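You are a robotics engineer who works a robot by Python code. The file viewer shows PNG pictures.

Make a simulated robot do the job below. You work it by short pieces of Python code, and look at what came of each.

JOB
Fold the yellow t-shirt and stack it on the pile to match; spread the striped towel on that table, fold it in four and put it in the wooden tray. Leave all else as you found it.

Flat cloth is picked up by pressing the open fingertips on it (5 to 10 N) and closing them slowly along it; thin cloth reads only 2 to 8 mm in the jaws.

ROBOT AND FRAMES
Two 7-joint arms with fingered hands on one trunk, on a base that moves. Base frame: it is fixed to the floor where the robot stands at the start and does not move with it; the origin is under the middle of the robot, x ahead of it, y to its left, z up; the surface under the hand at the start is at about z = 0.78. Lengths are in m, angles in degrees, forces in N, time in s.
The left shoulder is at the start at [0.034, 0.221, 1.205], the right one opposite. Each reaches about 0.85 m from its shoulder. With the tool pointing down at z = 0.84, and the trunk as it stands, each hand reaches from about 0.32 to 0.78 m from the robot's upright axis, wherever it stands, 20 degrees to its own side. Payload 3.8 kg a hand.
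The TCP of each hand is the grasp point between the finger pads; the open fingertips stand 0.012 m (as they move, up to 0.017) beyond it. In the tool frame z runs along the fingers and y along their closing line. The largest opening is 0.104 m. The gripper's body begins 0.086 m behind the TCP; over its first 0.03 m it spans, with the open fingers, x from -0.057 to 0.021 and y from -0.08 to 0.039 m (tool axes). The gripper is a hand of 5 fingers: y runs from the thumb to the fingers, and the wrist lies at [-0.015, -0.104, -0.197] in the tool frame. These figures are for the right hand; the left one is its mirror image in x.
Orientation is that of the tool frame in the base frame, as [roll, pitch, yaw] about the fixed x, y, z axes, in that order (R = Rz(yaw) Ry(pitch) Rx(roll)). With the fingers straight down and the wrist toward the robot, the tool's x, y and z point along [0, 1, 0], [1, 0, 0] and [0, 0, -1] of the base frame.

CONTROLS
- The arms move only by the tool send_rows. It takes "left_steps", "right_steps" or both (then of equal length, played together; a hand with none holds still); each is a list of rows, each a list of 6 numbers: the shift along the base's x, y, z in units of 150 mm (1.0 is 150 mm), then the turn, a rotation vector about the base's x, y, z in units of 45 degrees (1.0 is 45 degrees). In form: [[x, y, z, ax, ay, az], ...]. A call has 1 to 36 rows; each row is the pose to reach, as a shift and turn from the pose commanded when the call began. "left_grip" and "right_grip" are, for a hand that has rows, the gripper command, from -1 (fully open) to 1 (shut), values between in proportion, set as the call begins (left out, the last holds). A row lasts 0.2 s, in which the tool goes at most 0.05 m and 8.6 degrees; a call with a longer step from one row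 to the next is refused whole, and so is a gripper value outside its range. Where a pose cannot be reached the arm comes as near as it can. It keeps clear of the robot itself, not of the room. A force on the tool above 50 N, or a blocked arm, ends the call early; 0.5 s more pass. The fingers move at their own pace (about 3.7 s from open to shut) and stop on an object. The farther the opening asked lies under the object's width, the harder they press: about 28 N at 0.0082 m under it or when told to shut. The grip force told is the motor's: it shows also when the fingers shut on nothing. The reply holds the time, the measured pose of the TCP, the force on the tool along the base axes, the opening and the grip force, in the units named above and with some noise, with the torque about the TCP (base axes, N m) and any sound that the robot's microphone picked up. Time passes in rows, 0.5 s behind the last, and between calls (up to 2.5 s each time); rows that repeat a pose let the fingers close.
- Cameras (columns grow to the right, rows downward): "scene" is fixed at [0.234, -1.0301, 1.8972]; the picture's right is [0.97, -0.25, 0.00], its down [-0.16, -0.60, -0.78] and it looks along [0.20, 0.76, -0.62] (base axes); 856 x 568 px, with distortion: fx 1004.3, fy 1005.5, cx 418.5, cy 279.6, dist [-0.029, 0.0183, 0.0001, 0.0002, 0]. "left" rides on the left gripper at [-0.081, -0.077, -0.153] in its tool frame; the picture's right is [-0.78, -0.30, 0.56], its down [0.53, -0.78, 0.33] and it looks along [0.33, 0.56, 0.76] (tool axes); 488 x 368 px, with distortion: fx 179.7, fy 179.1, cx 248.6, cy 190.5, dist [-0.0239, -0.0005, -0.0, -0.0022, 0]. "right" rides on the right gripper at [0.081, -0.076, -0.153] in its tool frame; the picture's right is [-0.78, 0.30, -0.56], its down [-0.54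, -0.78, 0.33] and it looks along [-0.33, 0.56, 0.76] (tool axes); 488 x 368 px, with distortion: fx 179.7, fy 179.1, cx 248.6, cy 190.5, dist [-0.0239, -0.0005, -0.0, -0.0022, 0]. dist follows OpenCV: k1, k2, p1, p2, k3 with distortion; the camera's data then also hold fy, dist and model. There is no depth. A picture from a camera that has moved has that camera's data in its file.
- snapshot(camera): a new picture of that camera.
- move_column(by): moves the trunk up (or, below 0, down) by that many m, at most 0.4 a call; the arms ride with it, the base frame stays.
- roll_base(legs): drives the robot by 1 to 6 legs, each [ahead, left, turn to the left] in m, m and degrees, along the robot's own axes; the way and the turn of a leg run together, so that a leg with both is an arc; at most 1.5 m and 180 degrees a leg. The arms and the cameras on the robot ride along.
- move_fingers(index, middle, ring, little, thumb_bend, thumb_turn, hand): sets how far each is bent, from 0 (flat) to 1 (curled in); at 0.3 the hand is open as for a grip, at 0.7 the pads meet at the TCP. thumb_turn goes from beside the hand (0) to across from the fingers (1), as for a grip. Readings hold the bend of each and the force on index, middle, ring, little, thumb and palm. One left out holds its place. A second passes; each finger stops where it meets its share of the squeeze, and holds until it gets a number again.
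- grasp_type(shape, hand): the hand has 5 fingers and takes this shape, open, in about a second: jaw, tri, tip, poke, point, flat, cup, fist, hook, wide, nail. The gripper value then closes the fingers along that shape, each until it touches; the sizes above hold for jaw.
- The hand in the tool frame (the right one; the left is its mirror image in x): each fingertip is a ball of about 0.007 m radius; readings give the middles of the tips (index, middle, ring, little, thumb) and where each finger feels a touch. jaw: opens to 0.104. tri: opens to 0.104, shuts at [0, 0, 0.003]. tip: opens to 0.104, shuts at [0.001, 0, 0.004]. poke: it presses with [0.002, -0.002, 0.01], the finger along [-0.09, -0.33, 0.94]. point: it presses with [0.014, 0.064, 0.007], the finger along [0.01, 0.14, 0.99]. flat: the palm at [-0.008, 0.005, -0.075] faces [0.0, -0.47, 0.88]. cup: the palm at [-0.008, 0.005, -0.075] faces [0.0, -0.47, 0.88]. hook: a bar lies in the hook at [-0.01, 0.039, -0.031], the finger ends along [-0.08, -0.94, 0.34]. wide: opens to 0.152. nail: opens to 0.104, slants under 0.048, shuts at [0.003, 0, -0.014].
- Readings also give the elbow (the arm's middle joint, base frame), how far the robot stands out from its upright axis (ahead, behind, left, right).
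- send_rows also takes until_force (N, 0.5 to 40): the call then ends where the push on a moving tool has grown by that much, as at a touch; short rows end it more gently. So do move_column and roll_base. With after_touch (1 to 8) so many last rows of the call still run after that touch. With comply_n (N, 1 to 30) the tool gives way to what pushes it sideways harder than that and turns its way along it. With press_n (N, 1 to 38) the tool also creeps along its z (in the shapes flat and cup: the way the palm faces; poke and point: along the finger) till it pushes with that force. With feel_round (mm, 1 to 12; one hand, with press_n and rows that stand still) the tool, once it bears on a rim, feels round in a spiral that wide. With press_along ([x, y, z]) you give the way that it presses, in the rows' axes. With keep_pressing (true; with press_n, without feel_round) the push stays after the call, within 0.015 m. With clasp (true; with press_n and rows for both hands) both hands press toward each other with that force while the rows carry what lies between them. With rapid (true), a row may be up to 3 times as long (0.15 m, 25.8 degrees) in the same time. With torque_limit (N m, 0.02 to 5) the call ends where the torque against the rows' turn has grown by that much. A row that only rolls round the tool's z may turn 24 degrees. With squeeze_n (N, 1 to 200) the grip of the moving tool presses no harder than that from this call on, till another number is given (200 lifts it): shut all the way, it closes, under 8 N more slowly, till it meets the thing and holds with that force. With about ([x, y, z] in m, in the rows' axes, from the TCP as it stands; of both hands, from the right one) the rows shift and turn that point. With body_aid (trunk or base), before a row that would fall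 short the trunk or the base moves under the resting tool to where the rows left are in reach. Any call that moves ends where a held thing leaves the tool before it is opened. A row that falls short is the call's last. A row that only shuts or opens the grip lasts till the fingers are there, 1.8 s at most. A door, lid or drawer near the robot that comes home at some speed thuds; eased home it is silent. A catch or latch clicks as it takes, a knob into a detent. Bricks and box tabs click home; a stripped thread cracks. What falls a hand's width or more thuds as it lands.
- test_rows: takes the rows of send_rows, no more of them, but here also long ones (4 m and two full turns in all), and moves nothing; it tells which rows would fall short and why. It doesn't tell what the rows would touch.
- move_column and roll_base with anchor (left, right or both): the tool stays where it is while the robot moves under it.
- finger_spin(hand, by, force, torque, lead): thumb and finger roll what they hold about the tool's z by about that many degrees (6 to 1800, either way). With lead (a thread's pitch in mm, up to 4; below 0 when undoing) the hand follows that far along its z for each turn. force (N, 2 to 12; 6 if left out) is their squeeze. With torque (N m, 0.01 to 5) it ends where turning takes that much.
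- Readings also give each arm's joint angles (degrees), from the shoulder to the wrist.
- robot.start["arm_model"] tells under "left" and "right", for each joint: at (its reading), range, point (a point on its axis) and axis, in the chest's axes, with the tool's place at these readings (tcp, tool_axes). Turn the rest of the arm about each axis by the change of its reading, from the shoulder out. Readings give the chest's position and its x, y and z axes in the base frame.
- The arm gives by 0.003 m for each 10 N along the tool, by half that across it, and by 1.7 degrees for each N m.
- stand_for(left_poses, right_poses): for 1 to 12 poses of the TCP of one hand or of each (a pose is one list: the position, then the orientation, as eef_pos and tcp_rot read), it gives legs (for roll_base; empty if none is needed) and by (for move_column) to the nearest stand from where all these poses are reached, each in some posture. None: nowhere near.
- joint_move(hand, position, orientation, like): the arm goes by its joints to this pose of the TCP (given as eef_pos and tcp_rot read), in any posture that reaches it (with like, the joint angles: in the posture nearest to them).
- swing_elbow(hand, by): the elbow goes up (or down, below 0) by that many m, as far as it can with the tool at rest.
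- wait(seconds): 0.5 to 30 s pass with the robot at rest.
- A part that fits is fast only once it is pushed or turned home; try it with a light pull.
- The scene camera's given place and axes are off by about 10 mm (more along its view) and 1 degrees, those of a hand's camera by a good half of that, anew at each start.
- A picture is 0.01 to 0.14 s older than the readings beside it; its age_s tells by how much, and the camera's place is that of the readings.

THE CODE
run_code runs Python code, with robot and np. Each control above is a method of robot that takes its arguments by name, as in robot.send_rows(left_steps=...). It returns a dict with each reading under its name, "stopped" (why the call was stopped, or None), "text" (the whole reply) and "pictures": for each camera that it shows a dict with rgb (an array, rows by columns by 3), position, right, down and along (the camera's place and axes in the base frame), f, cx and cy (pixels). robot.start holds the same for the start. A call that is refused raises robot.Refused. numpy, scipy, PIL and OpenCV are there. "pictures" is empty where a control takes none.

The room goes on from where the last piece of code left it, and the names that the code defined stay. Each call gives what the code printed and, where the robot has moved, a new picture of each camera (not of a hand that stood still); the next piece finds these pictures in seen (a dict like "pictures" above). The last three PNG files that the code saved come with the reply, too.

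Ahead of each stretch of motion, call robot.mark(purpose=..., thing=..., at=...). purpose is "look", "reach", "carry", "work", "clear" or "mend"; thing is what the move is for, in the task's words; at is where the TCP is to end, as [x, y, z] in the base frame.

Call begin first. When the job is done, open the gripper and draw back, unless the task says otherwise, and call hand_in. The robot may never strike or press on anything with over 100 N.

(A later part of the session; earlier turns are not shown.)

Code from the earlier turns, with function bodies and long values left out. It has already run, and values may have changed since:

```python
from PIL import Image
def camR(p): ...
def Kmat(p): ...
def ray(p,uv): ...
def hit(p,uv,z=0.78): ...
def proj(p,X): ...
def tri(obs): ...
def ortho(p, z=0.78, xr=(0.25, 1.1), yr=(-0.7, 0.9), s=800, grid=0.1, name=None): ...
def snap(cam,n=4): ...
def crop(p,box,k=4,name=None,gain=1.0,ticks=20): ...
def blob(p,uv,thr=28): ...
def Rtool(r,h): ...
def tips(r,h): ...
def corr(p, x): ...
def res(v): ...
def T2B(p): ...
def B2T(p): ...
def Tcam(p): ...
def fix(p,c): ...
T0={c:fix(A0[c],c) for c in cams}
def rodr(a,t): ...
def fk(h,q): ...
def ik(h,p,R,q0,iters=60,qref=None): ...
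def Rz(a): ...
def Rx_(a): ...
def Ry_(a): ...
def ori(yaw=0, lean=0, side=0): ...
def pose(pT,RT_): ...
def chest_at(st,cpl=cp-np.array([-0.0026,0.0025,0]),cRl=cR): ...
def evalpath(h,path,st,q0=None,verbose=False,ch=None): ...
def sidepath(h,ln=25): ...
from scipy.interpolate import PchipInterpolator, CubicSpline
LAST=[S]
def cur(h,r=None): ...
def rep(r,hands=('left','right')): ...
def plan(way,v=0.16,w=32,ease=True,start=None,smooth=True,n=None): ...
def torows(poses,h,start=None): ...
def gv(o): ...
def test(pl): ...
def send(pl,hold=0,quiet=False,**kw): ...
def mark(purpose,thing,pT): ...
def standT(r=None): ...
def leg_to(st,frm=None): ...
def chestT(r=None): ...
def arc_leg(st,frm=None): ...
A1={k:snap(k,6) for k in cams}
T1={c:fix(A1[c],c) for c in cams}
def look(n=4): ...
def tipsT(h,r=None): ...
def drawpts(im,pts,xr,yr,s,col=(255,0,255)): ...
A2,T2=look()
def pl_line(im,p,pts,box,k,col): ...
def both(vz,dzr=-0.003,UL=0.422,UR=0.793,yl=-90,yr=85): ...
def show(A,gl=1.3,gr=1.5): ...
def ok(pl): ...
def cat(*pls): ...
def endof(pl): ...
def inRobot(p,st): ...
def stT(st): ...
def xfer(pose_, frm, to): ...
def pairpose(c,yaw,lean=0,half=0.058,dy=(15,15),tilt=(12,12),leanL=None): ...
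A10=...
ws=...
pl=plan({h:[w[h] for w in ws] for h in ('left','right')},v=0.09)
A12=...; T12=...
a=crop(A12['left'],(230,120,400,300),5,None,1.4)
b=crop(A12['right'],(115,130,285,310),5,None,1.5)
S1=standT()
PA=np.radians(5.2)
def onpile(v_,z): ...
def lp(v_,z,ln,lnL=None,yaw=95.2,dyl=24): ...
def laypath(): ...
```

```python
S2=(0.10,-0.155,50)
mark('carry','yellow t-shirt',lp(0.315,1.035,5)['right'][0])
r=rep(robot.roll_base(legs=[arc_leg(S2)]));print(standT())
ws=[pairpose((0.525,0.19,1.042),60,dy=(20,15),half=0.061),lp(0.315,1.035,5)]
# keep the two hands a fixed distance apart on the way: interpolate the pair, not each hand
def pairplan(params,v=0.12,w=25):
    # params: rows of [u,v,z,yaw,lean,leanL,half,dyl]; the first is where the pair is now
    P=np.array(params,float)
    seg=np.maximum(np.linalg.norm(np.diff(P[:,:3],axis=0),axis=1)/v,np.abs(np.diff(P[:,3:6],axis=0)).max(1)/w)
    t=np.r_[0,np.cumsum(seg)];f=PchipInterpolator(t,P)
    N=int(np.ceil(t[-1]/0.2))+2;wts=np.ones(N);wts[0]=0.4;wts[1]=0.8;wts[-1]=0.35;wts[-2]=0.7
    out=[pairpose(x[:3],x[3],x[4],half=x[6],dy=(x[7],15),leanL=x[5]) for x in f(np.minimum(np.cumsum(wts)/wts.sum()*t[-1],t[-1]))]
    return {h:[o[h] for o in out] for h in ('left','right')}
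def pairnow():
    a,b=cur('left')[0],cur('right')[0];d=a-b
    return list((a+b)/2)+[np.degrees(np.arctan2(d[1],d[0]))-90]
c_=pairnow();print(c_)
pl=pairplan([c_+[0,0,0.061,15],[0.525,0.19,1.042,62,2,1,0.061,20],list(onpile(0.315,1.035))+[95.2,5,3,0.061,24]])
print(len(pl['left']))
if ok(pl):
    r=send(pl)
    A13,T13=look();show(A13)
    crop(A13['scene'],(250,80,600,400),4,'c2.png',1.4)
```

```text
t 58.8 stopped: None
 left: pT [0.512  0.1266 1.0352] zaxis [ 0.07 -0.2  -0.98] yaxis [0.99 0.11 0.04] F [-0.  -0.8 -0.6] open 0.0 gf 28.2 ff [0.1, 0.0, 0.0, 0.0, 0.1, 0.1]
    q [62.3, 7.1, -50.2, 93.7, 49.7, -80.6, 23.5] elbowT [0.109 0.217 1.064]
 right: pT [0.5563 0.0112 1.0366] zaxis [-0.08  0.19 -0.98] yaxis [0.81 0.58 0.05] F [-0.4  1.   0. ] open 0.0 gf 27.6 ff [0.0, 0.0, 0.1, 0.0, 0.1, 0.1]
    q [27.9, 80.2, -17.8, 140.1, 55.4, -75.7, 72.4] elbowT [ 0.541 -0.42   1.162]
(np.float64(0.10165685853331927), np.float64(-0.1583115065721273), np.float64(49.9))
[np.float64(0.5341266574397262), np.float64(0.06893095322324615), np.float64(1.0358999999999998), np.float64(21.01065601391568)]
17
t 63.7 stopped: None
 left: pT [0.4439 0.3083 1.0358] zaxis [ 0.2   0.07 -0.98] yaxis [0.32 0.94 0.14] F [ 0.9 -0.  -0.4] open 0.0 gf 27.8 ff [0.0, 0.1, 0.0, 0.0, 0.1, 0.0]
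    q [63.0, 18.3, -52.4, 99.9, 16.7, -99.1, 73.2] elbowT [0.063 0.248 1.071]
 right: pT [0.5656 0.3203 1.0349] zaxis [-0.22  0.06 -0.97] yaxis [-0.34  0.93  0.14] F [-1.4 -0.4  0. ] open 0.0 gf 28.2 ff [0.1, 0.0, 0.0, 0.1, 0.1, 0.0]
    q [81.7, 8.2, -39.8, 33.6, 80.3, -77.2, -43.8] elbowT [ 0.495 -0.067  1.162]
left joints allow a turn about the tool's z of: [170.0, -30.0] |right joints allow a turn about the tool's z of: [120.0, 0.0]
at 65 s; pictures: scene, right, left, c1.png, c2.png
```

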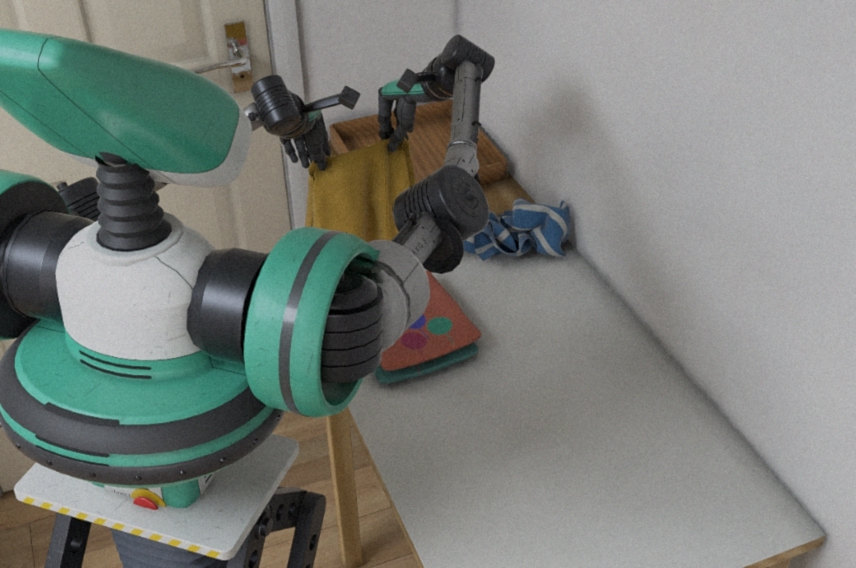

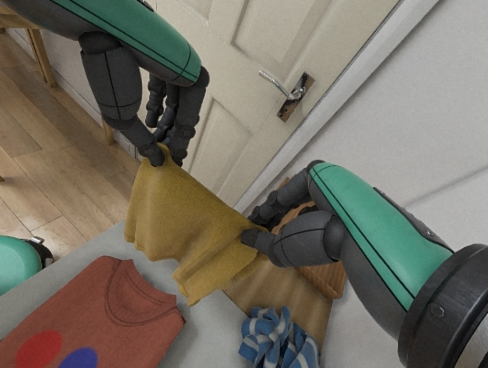

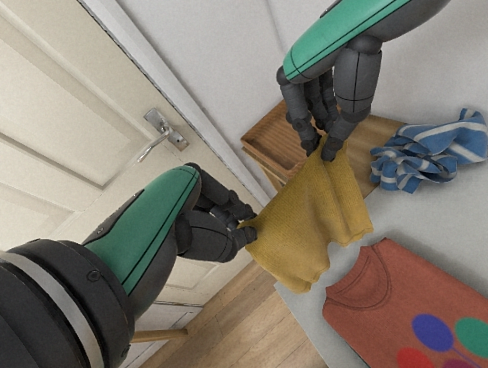

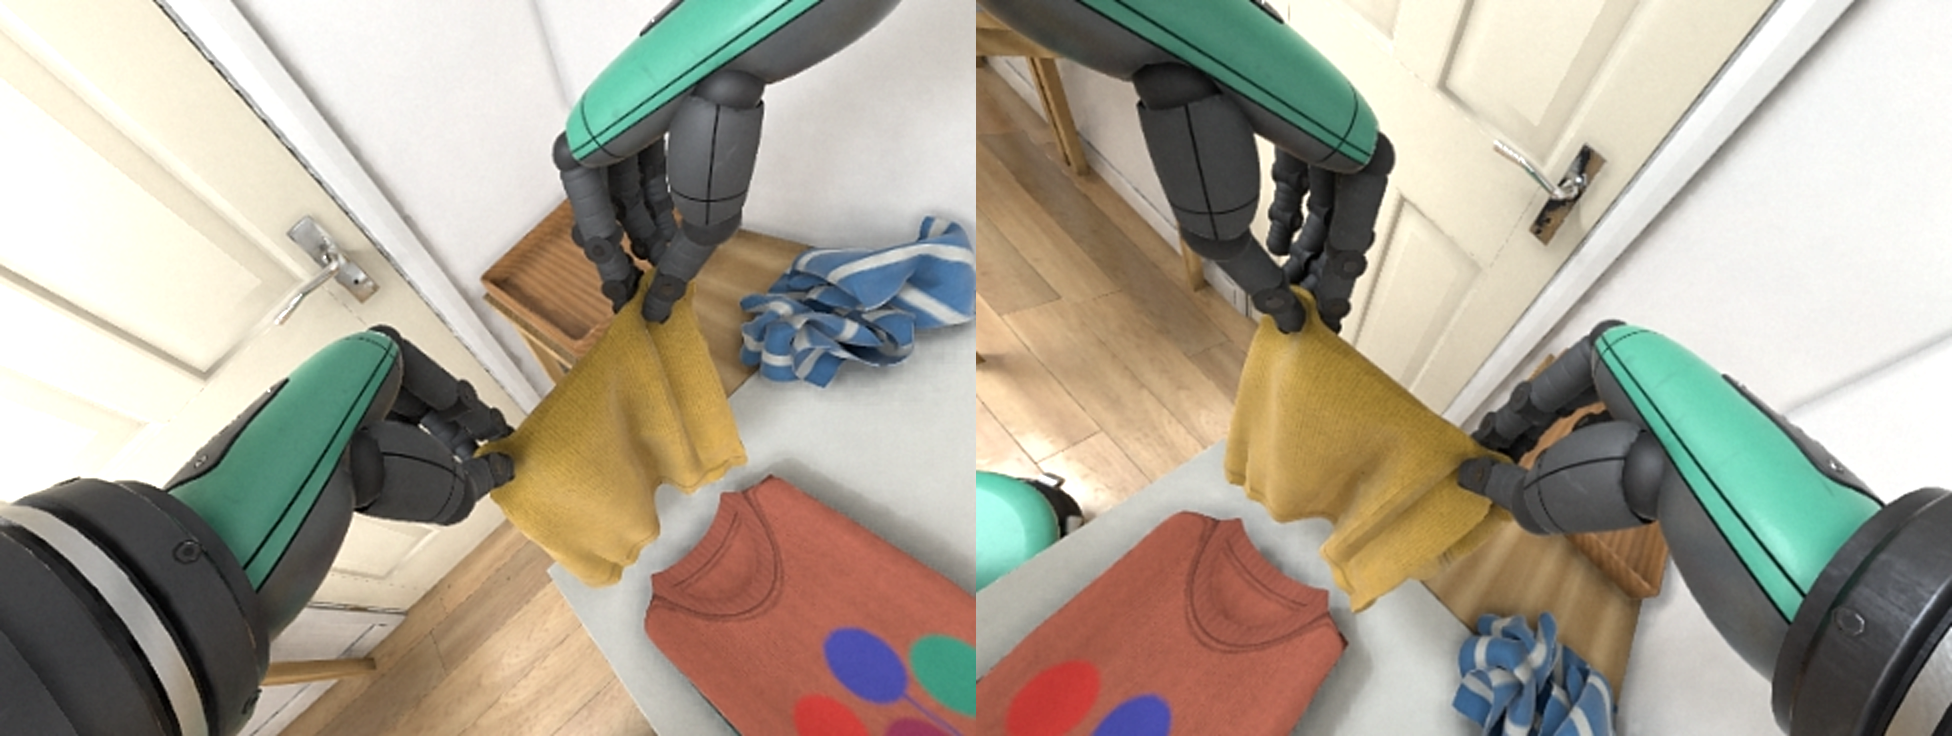

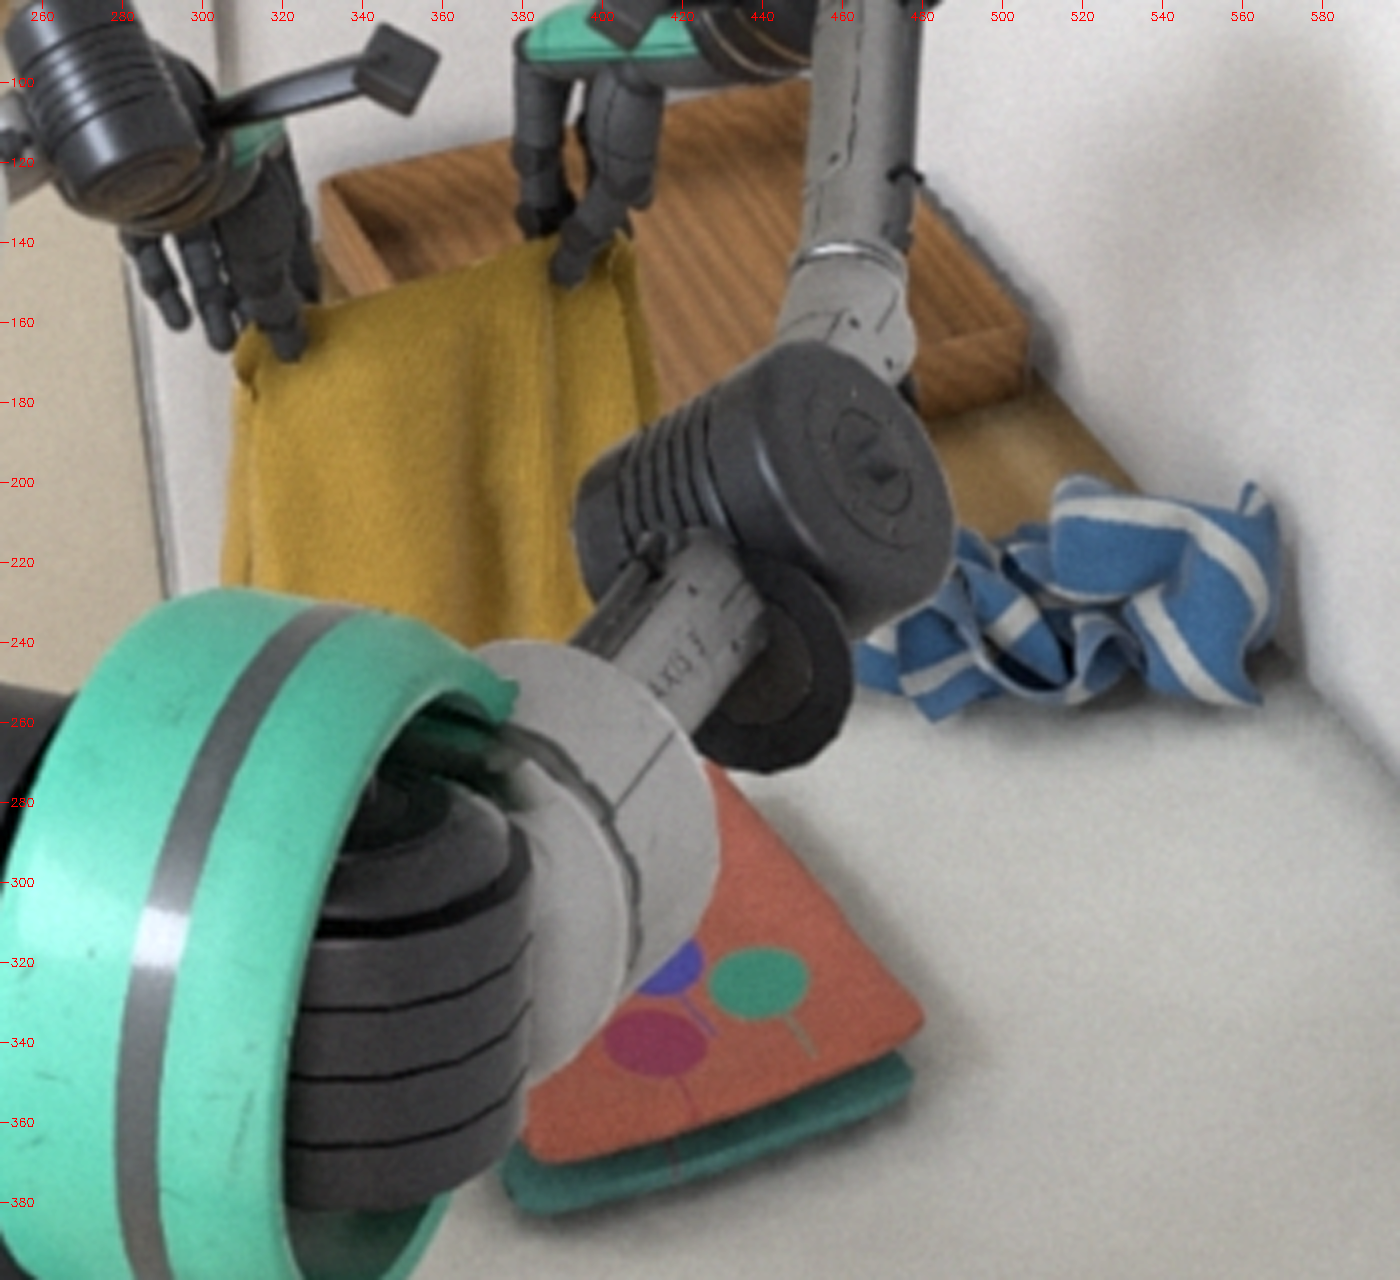

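```python
a=crop(A13['left'],(260,200,420,340),6,None,1.3);b=crop(A13['right'],(80,210,240,350),6,None,1.4)
Image.fromarray(np.hstack([a,b])).save('c1.png')
for nm,l_,r_ in [('hem near',(306,292),(127,241)),('hem far',(373,230),(189,305)),('hem mid',(345,246),(172,277)),
                 ('pile neck near',(326,288),(132,260)),('pile neck far',(361,247),(176,296)),('pile sh far',(386,238),(185,322)),('pile sh near',(322,311),(103,256))]:
    print(nm,tri([(T13['left'],l_),(T13['right'],r_)]))
```

```text
hem near (array([0.424 , 0.2724, 0.7997]), array([0.0012, 0.0012]))
hem far (array([0.5825, 0.262 , 0.8444]), array([0.0006, 0.0006]))
hem mid (array([0.5318, 0.2748, 0.8389]), array([0.0011, 0.0011]))
pile neck near (array([0.4568, 0.2571, 0.7932]), array([0.0001, 0.0001]))
pile neck far (array([0.56  , 0.2666, 0.7865]), array([0.0004, 0.0004]))
pile sh far (array([0.6016, 0.2478, 0.7918]), array([0.0006, 0.0006]))
pile sh near (array([0.4278, 0.2314, 0.822 ]), array([0.0018, 0.0018]))
at 65 s; pictures: c1.png
```

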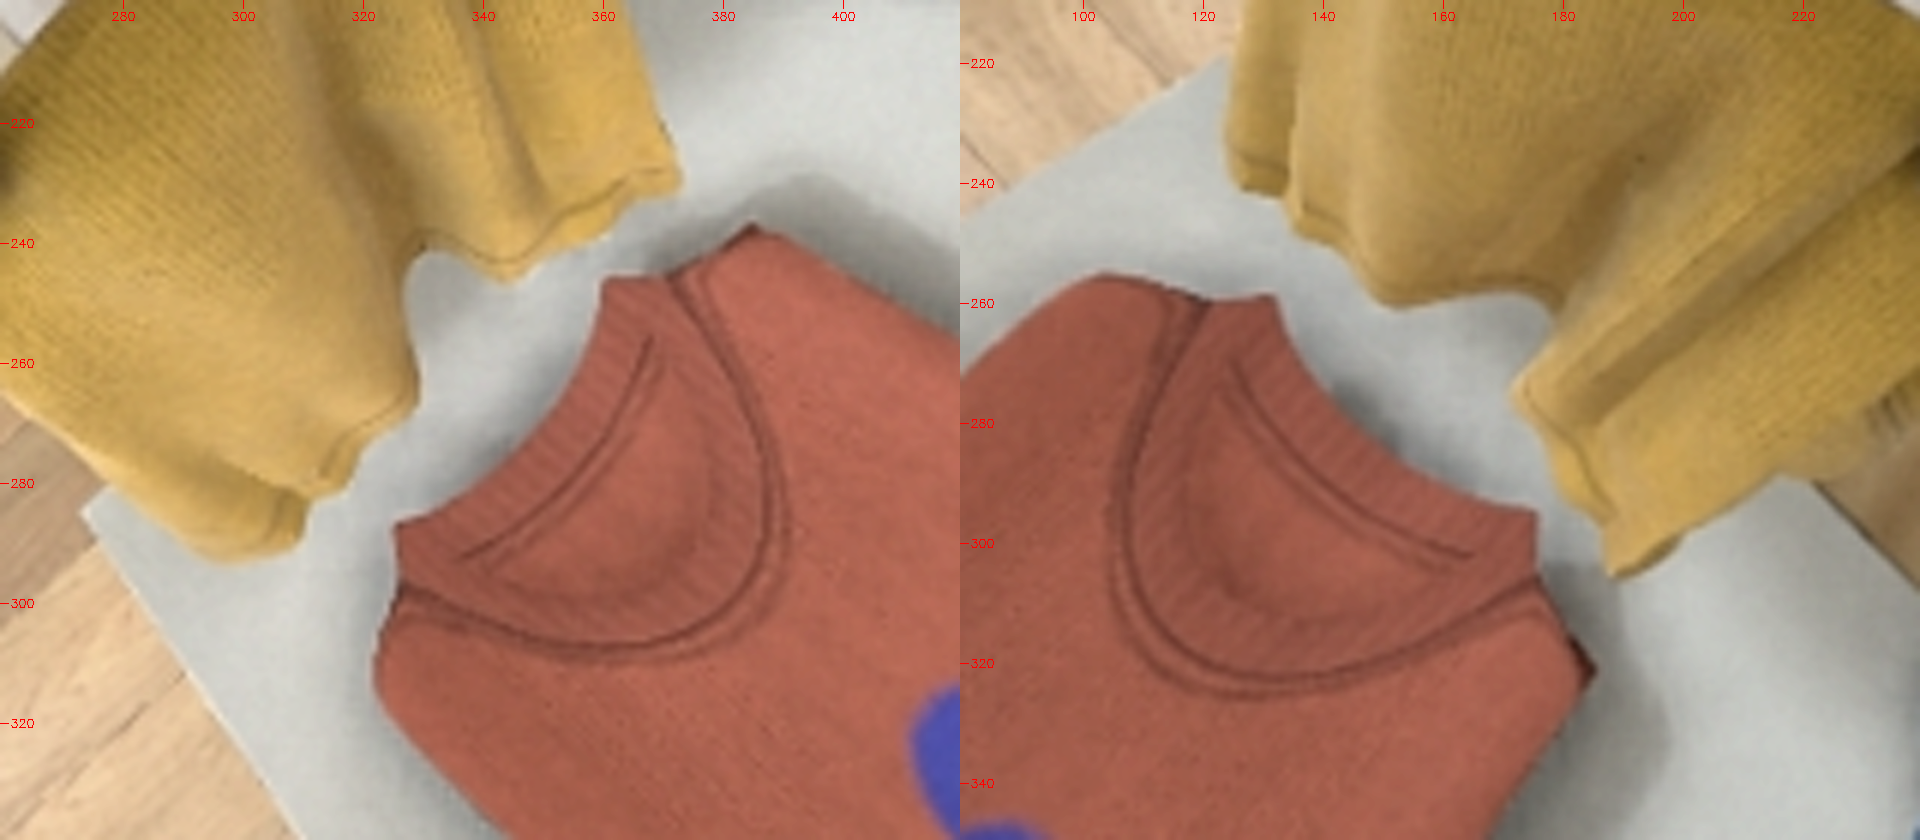

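```python
def prm(v_,z,ln): 
    p=onpile(v_,z);return [p[0]+0.003,p[1],p[2],95.2,ln,ln*0.6,0.061,24]
c_=pairnow()
pl=pairplan([c_+[5,3,0.061,24],prm(0.319,1.0,5),prm(0.29,0.988,7),prm(0.25,0.987,9),prm(0.20,0.981,12),prm(0.15,0.959,15)],v=0.075)
print(len(pl['left']))
if ok(pl):
    mark('carry','yellow t-shirt',lp(0.055,0.842,25)['right'][0])
    r=send(pl)
    A14,T14=look();show(A14)
    crop(A14['scene'],(250,80,600,400),4,'c2.png',1.4)
```

```text
86
Traceback (most recent call last):
  File "code34", line 7, in <module>
    if ok(pl):
       ~~^^^^
  File "code20", line 3, in ok
    r=robot.test_rows(**{h+'_steps':torows(pl[h],h) for h in pl})
Refused: the rows must be a list of 1 to 36 entries
at 65 s; pictures: none, as the robot has not moved
```

```python
def pairnow():
    a,b=cur('left')[0],cur('right')[0];d=a-b
    return list((a+b)/2)+[(np.degrees(np.arctan2(d[1],d[0]))-90+180)%360-180]
c_=pairnow();print(c_)
pl=pairplan([c_+[5,3,0.061,24],prm(0.319,1.0,5),prm(0.29,0.988,7),prm(0.25,0.987,9),prm(0.20,0.981,12),prm(0.15,0.959,15)],v=0.075)
print(len(pl['left']))
if len(pl['left'])<25 and ok(pl):
    mark('carry','yellow t-shirt',lp(0.055,0.842,25)['right'][0])
    r=send(pl)
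    A14,T14=look();show(A14)
    crop(A14['scene'],(250,80,600,400),4,'c2.png',1.4)
```

```text
[np.float64(0.5047356194851086), np.float64(0.3143101126642024), np.float64(1.03535), np.float64(95.64730739644222)]
17
t 68.5 stopped: None
 left: pT [0.4613 0.145  0.9585] zaxis [ 0.19  0.17 -0.97] yaxis [0.32 0.92 0.22] F [ 0.4  0.3 -0.5] open 0.0 gf 28.2 ff [0.0, 0.0, 0.0, 0.1, 0.0, 0.1]
    q [55.7, 4.2, -71.4, 103.5, -0.7, -110.0, 89.0] elbowT [0.109 0.187 1.028]
 right: pT [0.5828 0.1553 0.9587] zaxis [-0.23  0.23 -0.95] yaxis [-0.33  0.9   0.3 ] F [-0.8 -0.1  0.1] open 0.0 gf 28.3 ff [0.0, 0.0, 0.0, 0.1, 0.1, 0.1]
    q [42.5, 40.6, -26.4, 86.2, 91.7, -70.0, -42.8] elbowT [ 0.533 -0.266  1.04 ]
left joints allow a turn about the tool's z of: [260.0, -10.0] |right joints allow a turn about the tool's z of: [210.0, -120.0]
at 68 s; pictures: scene, right, left, c1.png, c2.png
```

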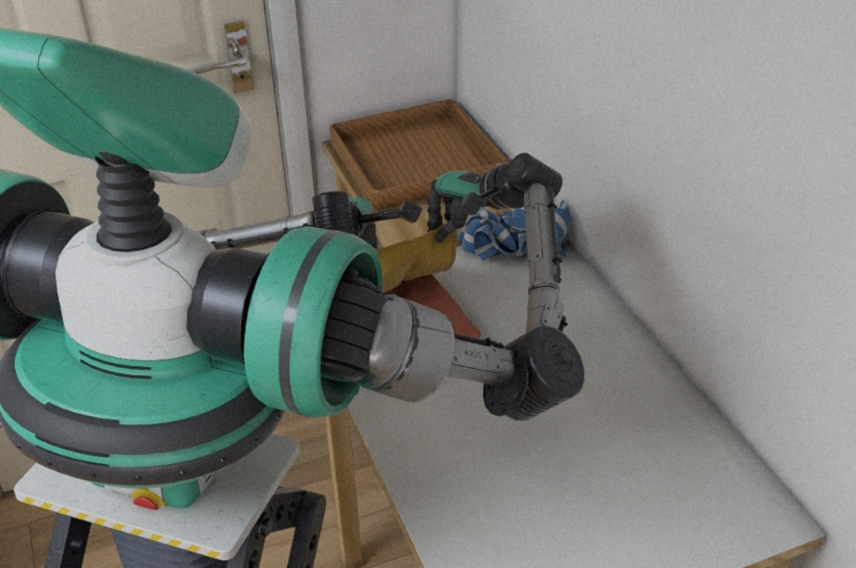

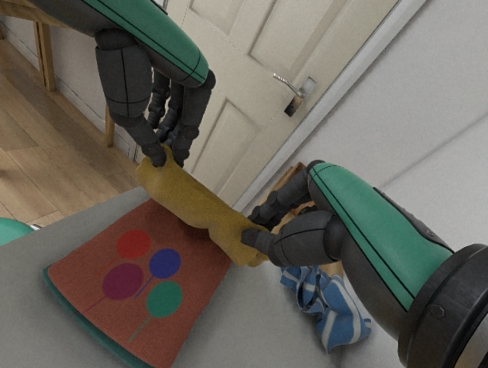

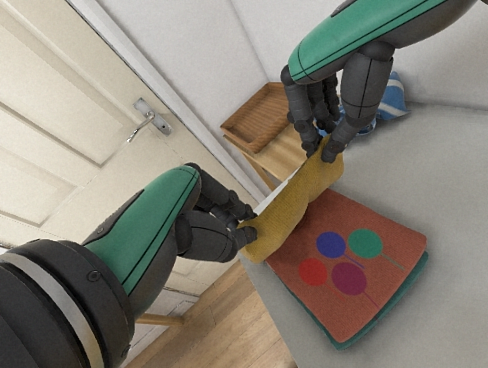

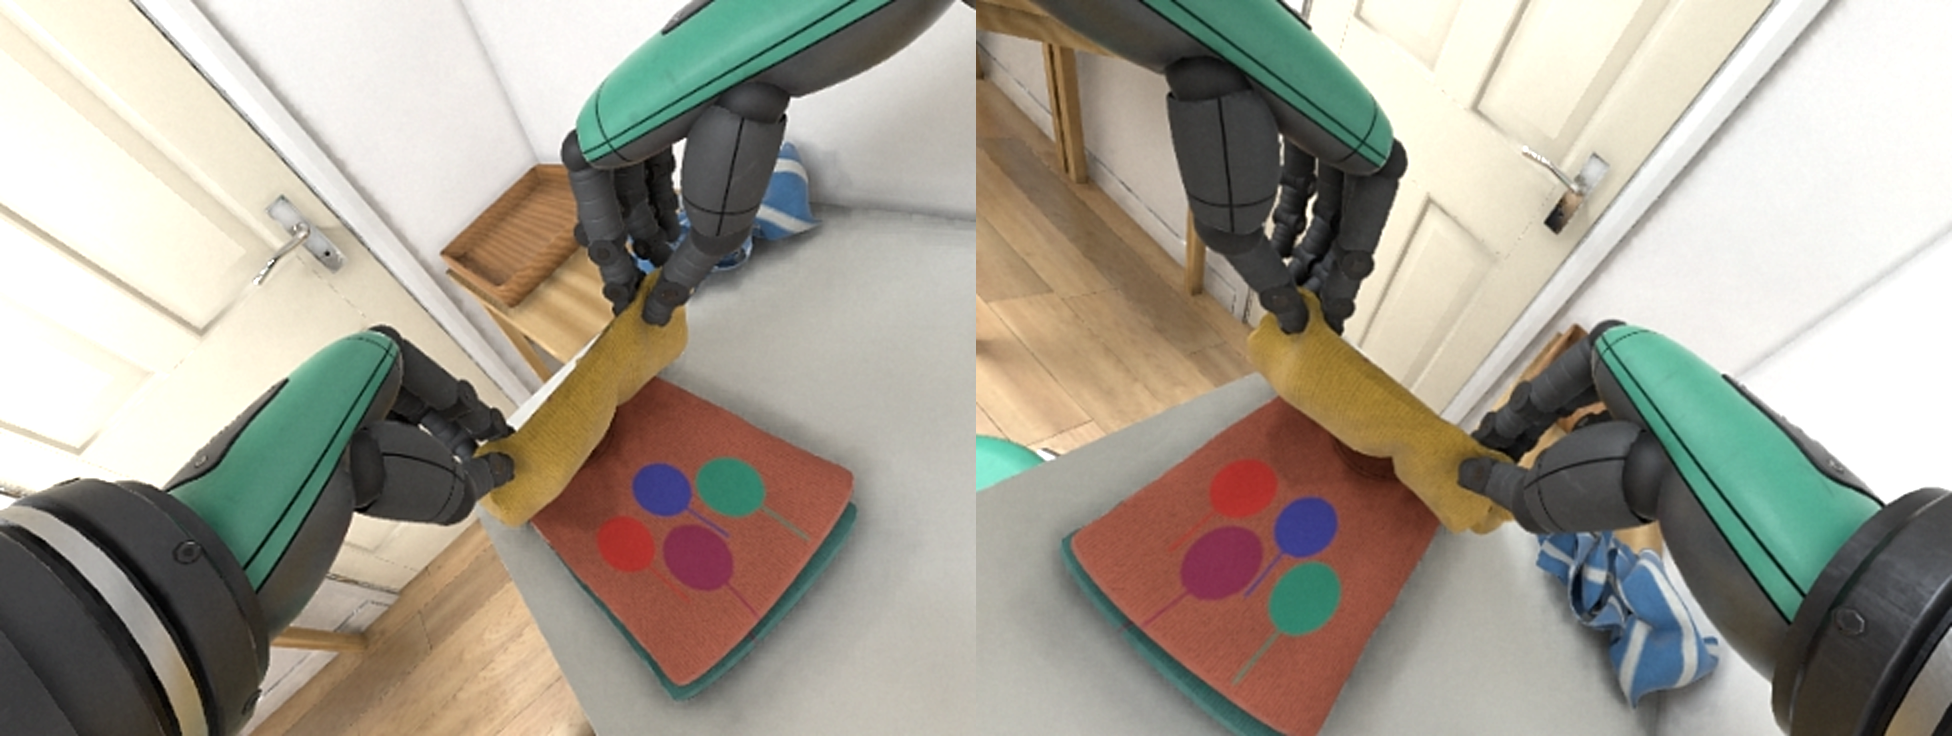

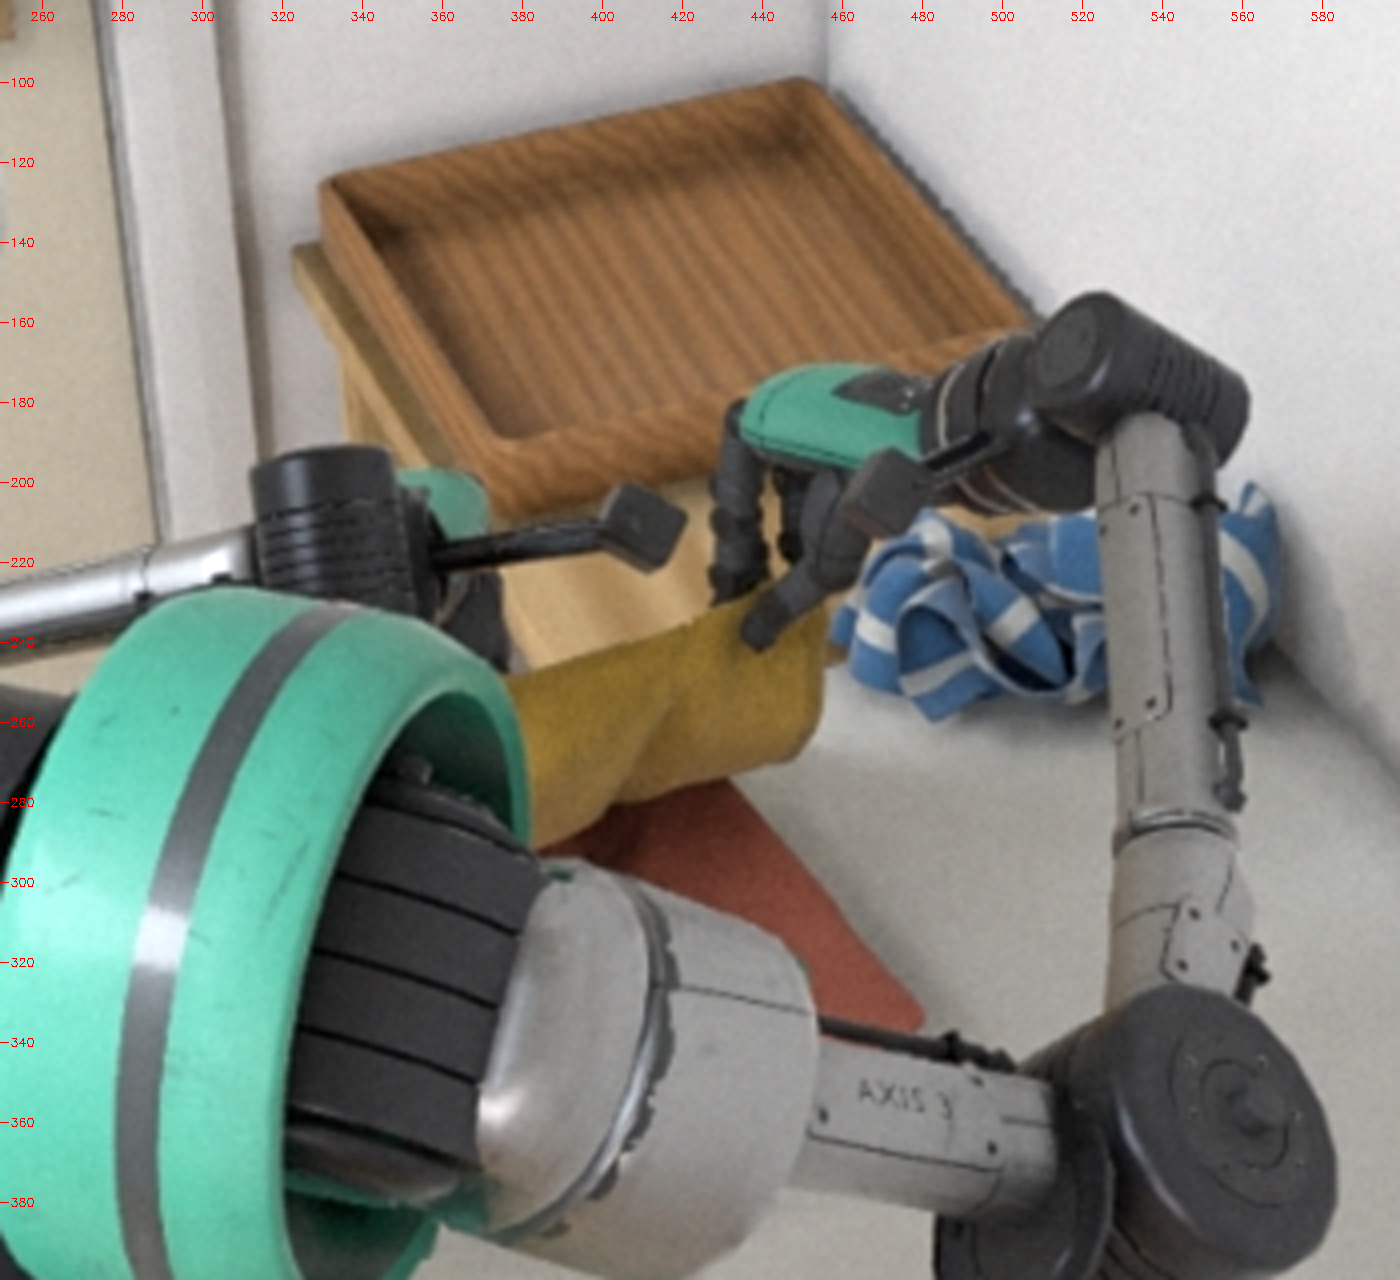

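```python
c_=pairnow()
pl=pairplan([c_+[15,9,0.061,24],prm(0.10,0.917,20),prm(0.068,0.872,24),prm(0.052,0.843,26)],v=0.075)
print(len(pl['left']))
if len(pl['left'])<25 and ok(pl):
    r=send(pl,until_force=6) if False else send(pl)
    A15,T15=look();show(A15)
    crop(A15['scene'],(280,180,600,420),4,'c2.png',1.4)
```

```text
13
t 71.5 stopped: None
 left: pT [0.4699 0.0463 0.8457] zaxis [ 0.18  0.29 -0.94] yaxis [0.31 0.89 0.33] F [0.8 1.9 5.6] open 0.0 gf 27.8 ff [0.0, 0.0, 0.0, 0.1, 0.0, 0.0]
    q [47.7, -8.6, -89.8, 86.1, -12.7, -108.2, 103.2] elbowT [0.134 0.113 0.997]
 right: pT [0.591  0.0574 0.8435] zaxis [-0.25  0.41 -0.88] yaxis [-0.33  0.81  0.48] F [-0.4 -0.2  1. ] open 0.0 gf 27.7 ff [0.0, 0.0, 0.0, 0.0, 0.0, 0.0]
    q [12.8, 44.2, -10.4, 86.0, 108.6, -63.2, -75.3] elbowT [ 0.482 -0.357  0.998]
left joints allow a turn about the tool's z of: [220.0, -20.0] |right joints allow a turn about the tool's z of: [40.0, -120.0]
at 73 s; pictures: scene, right, left, c1.png, c2.png
```

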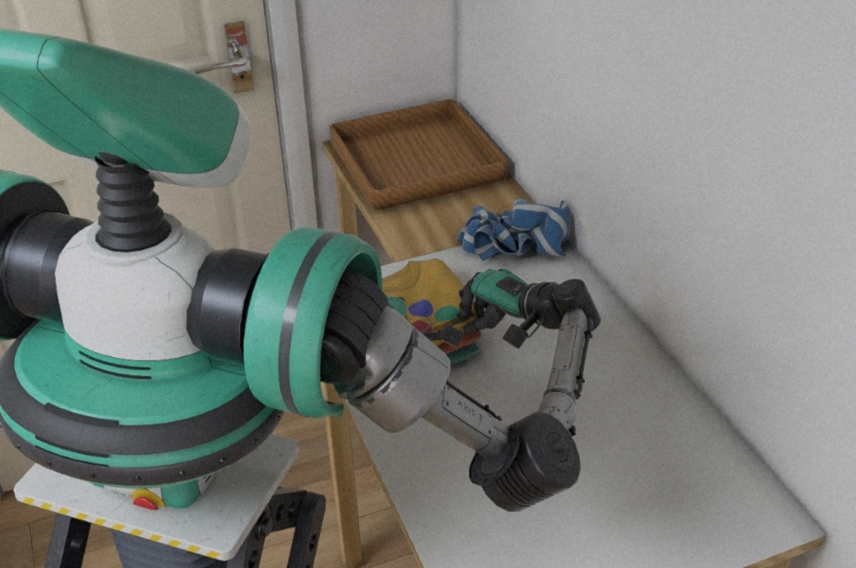

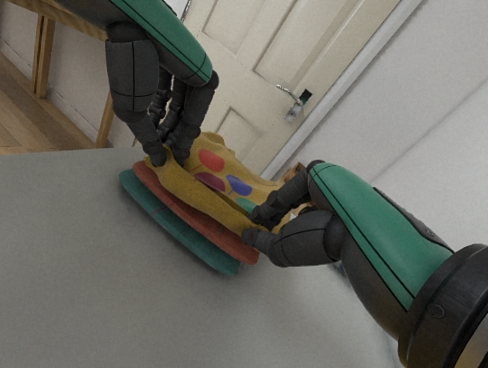

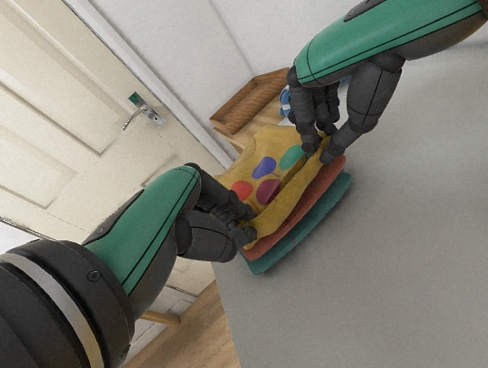

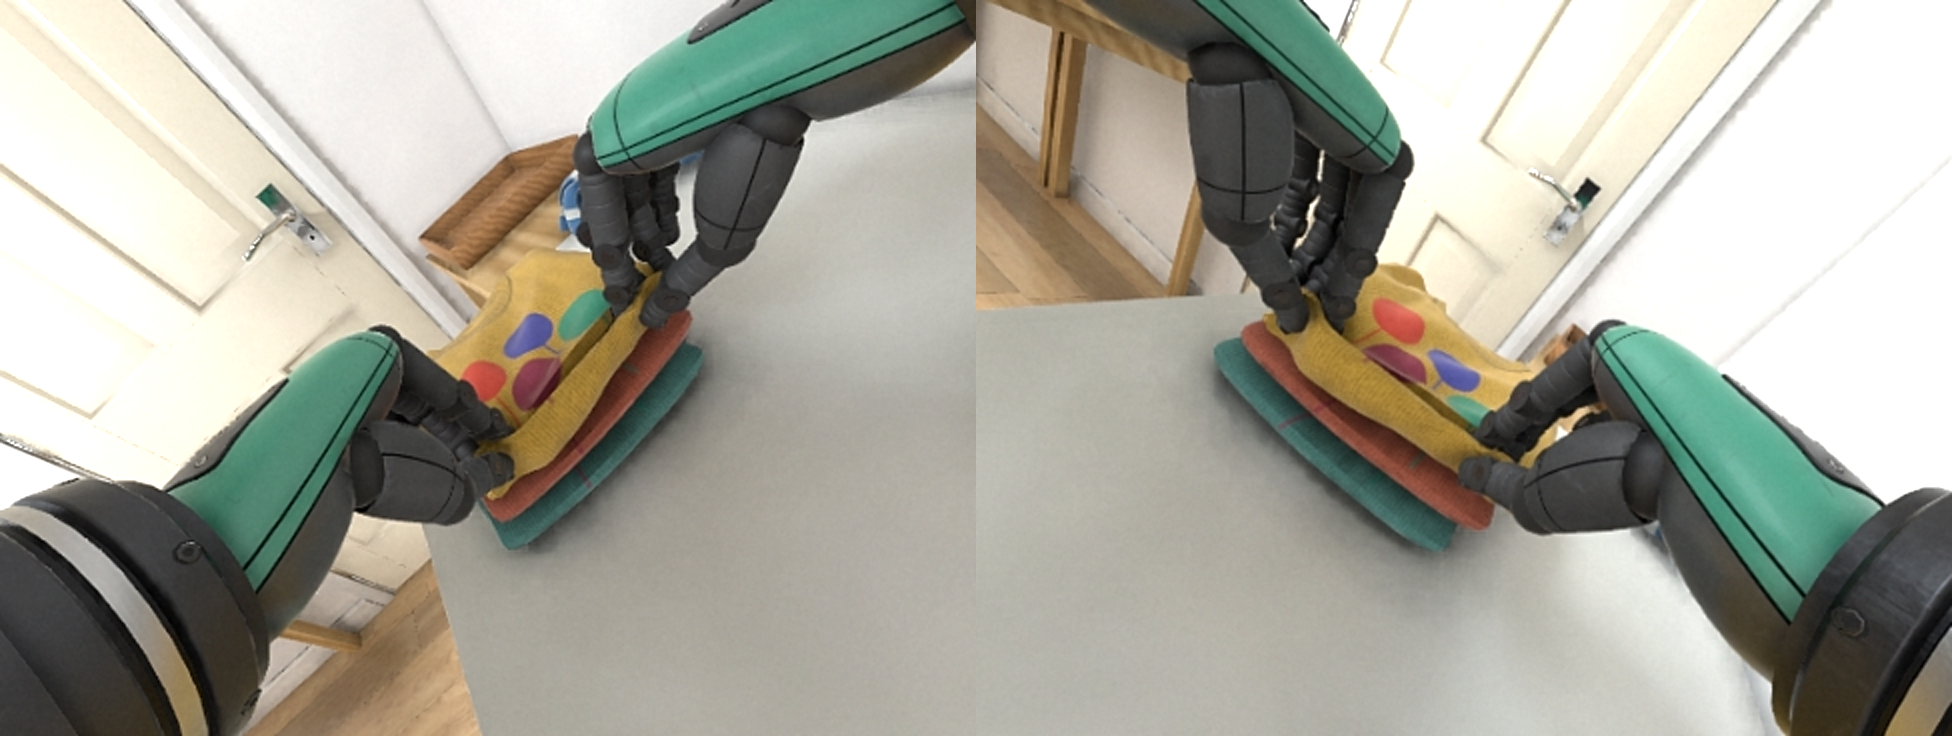

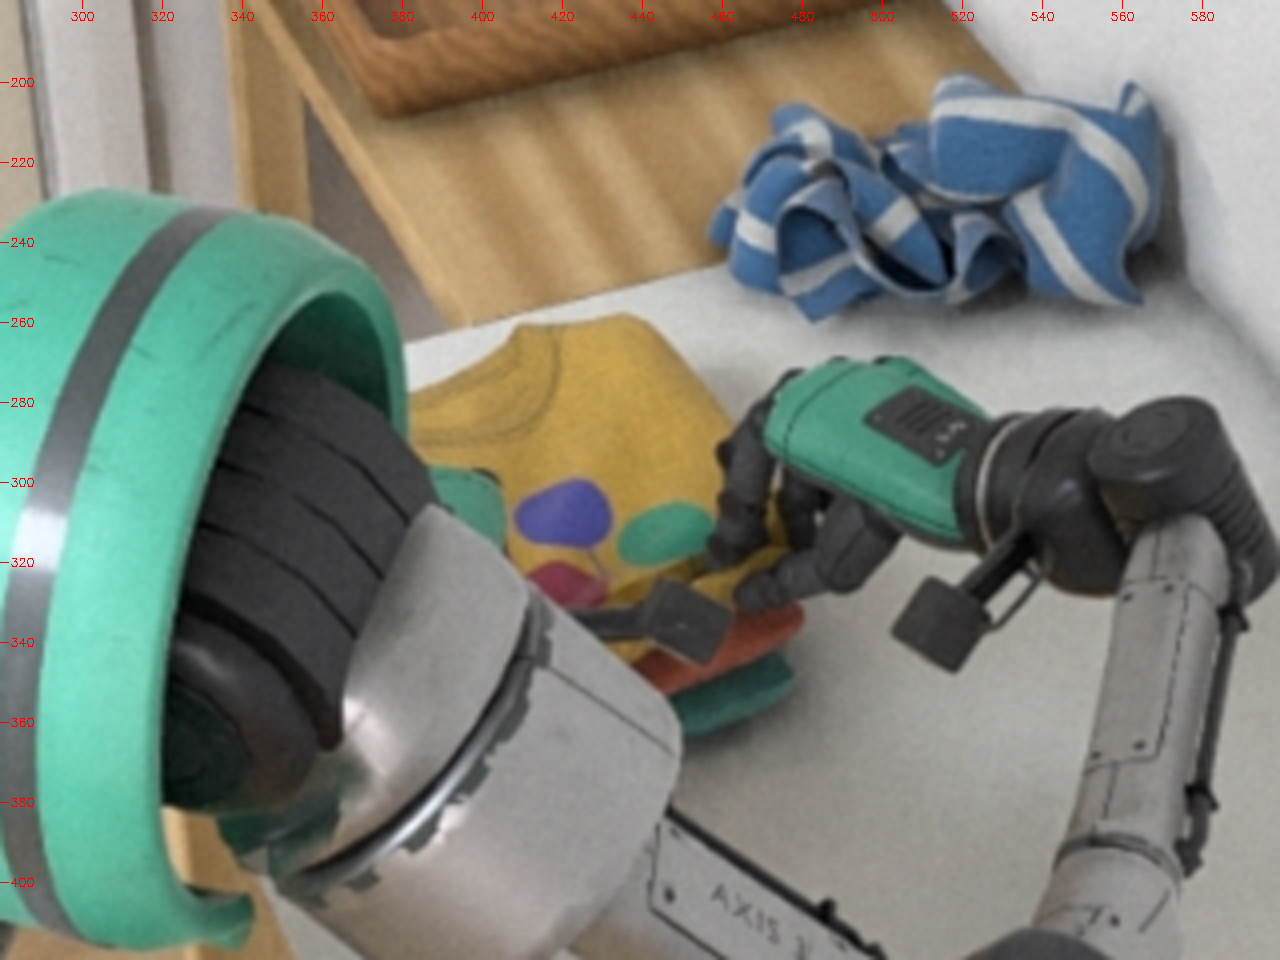

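```python
print('blue',tri([(T15['scene'],blob(A15['scene'],(420,307))[:2]),(T15['left'],blob(A15['left'],(264,167))[:2]),(T15['right'],blob(A15['right'],(239,185))[:2])]))
print('far neck tip',tri([(T15['scene'],(409,261)),(T15['left'],(252,136))]))
print('far shoulder',tri([(T15['scene'],(438,259)),(T15['left'],(265,126))]))
print('pile blue',tri([(T14['left'],blob(A14['left'],(330,244))[:2]),(T14['right'],blob(A14['right'],(165,263))[:2]),(T0['left'],(288.89,152.62)),(T1['right'],blob(A1['right'],(34,269))[:2])]))
a=crop(A15['left'],(190,110,370,290),5,None,1.3);b=crop(A15['right'],(110,110,290,290),5,None,1.4)
Image.fromarray(np.hstack([a,b])).save('c1.png')
```

```text
blue (array([0.5406, 0.1328, 0.83  ]), array([0.0012, 0.0018, 0.0014]))
far neck tip (array([0.5775, 0.2646, 0.8252]), array([0.0055, 0.0055]))
far shoulder (array([0.6123, 0.237 , 0.8349]), array([0.0031, 0.0031]))
pile blue (array([0.526 , 0.1301, 0.8102]), array([0.0012, 0.0011, 0.0004, 0.0002]))
at 73 s; pictures: c1.png
```

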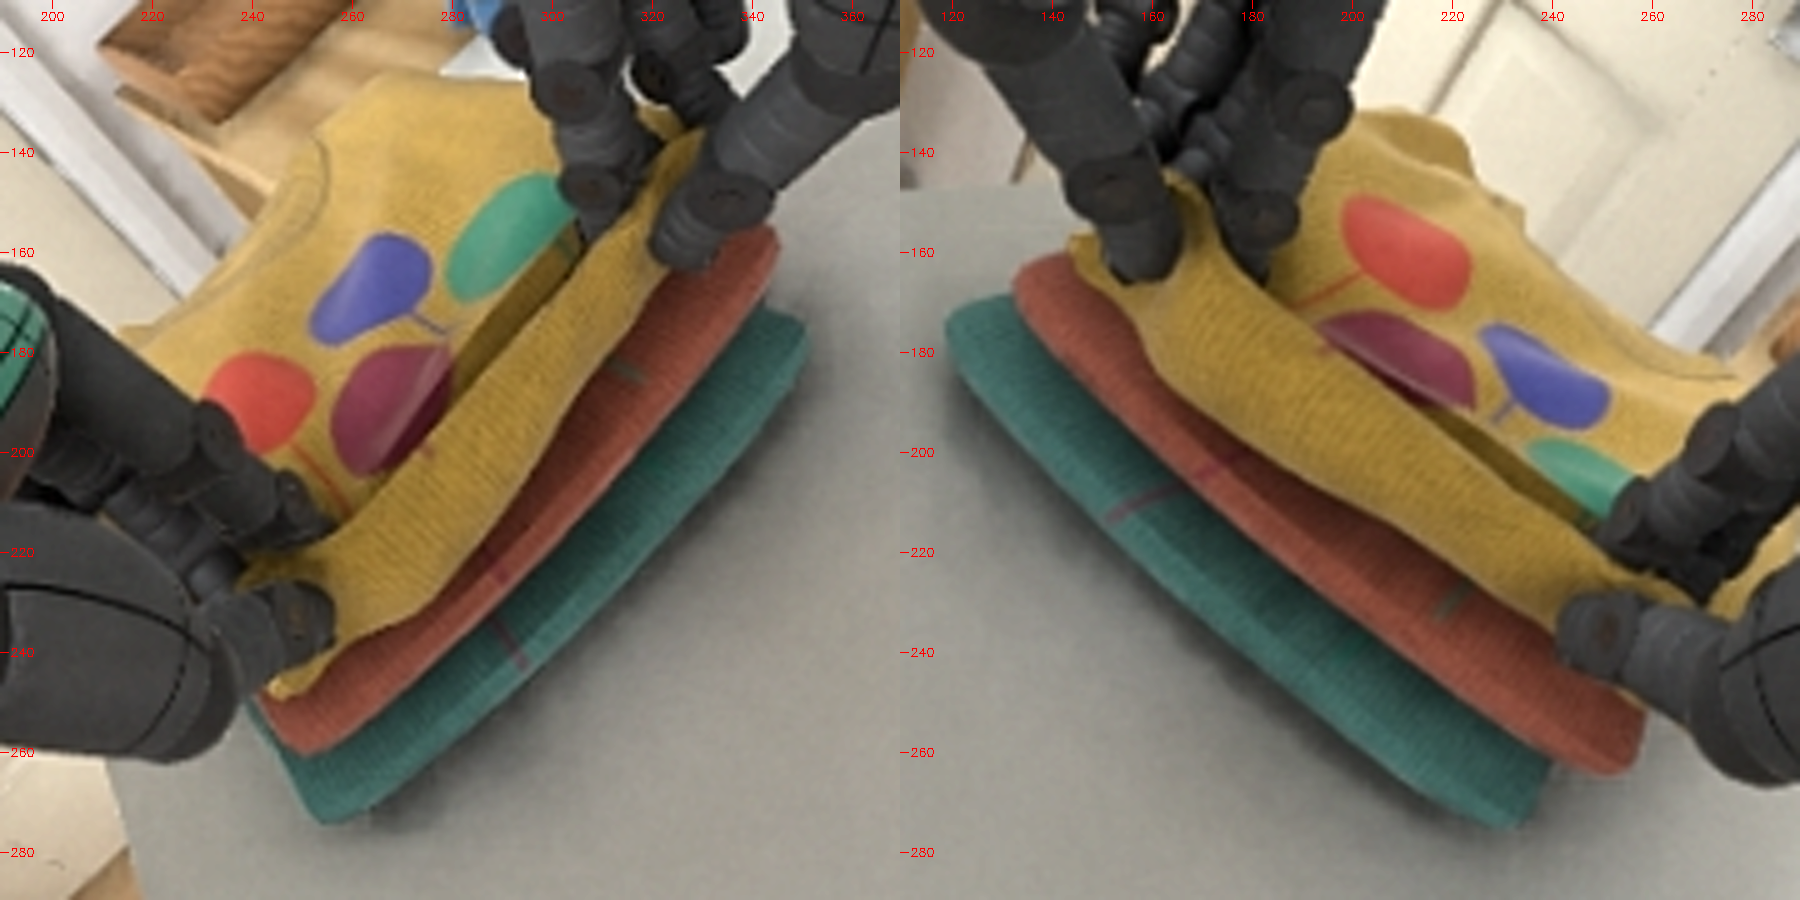

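```python
SC=snap('scene',16)
crop(SC,(445,190,585,270),11,'c1.png',1.5,10)
crop(A13['left'],(360,100,488,205),11,'c2.png',1.3,10)
a=crop(A10['right'],(0,0,10,10),1)
crop(A2['right'],(225,0,335,110),10,'c3.png',1.7,10)
```

```text
at 73 s; pictures: c1.png, c2.png, c3.png
```

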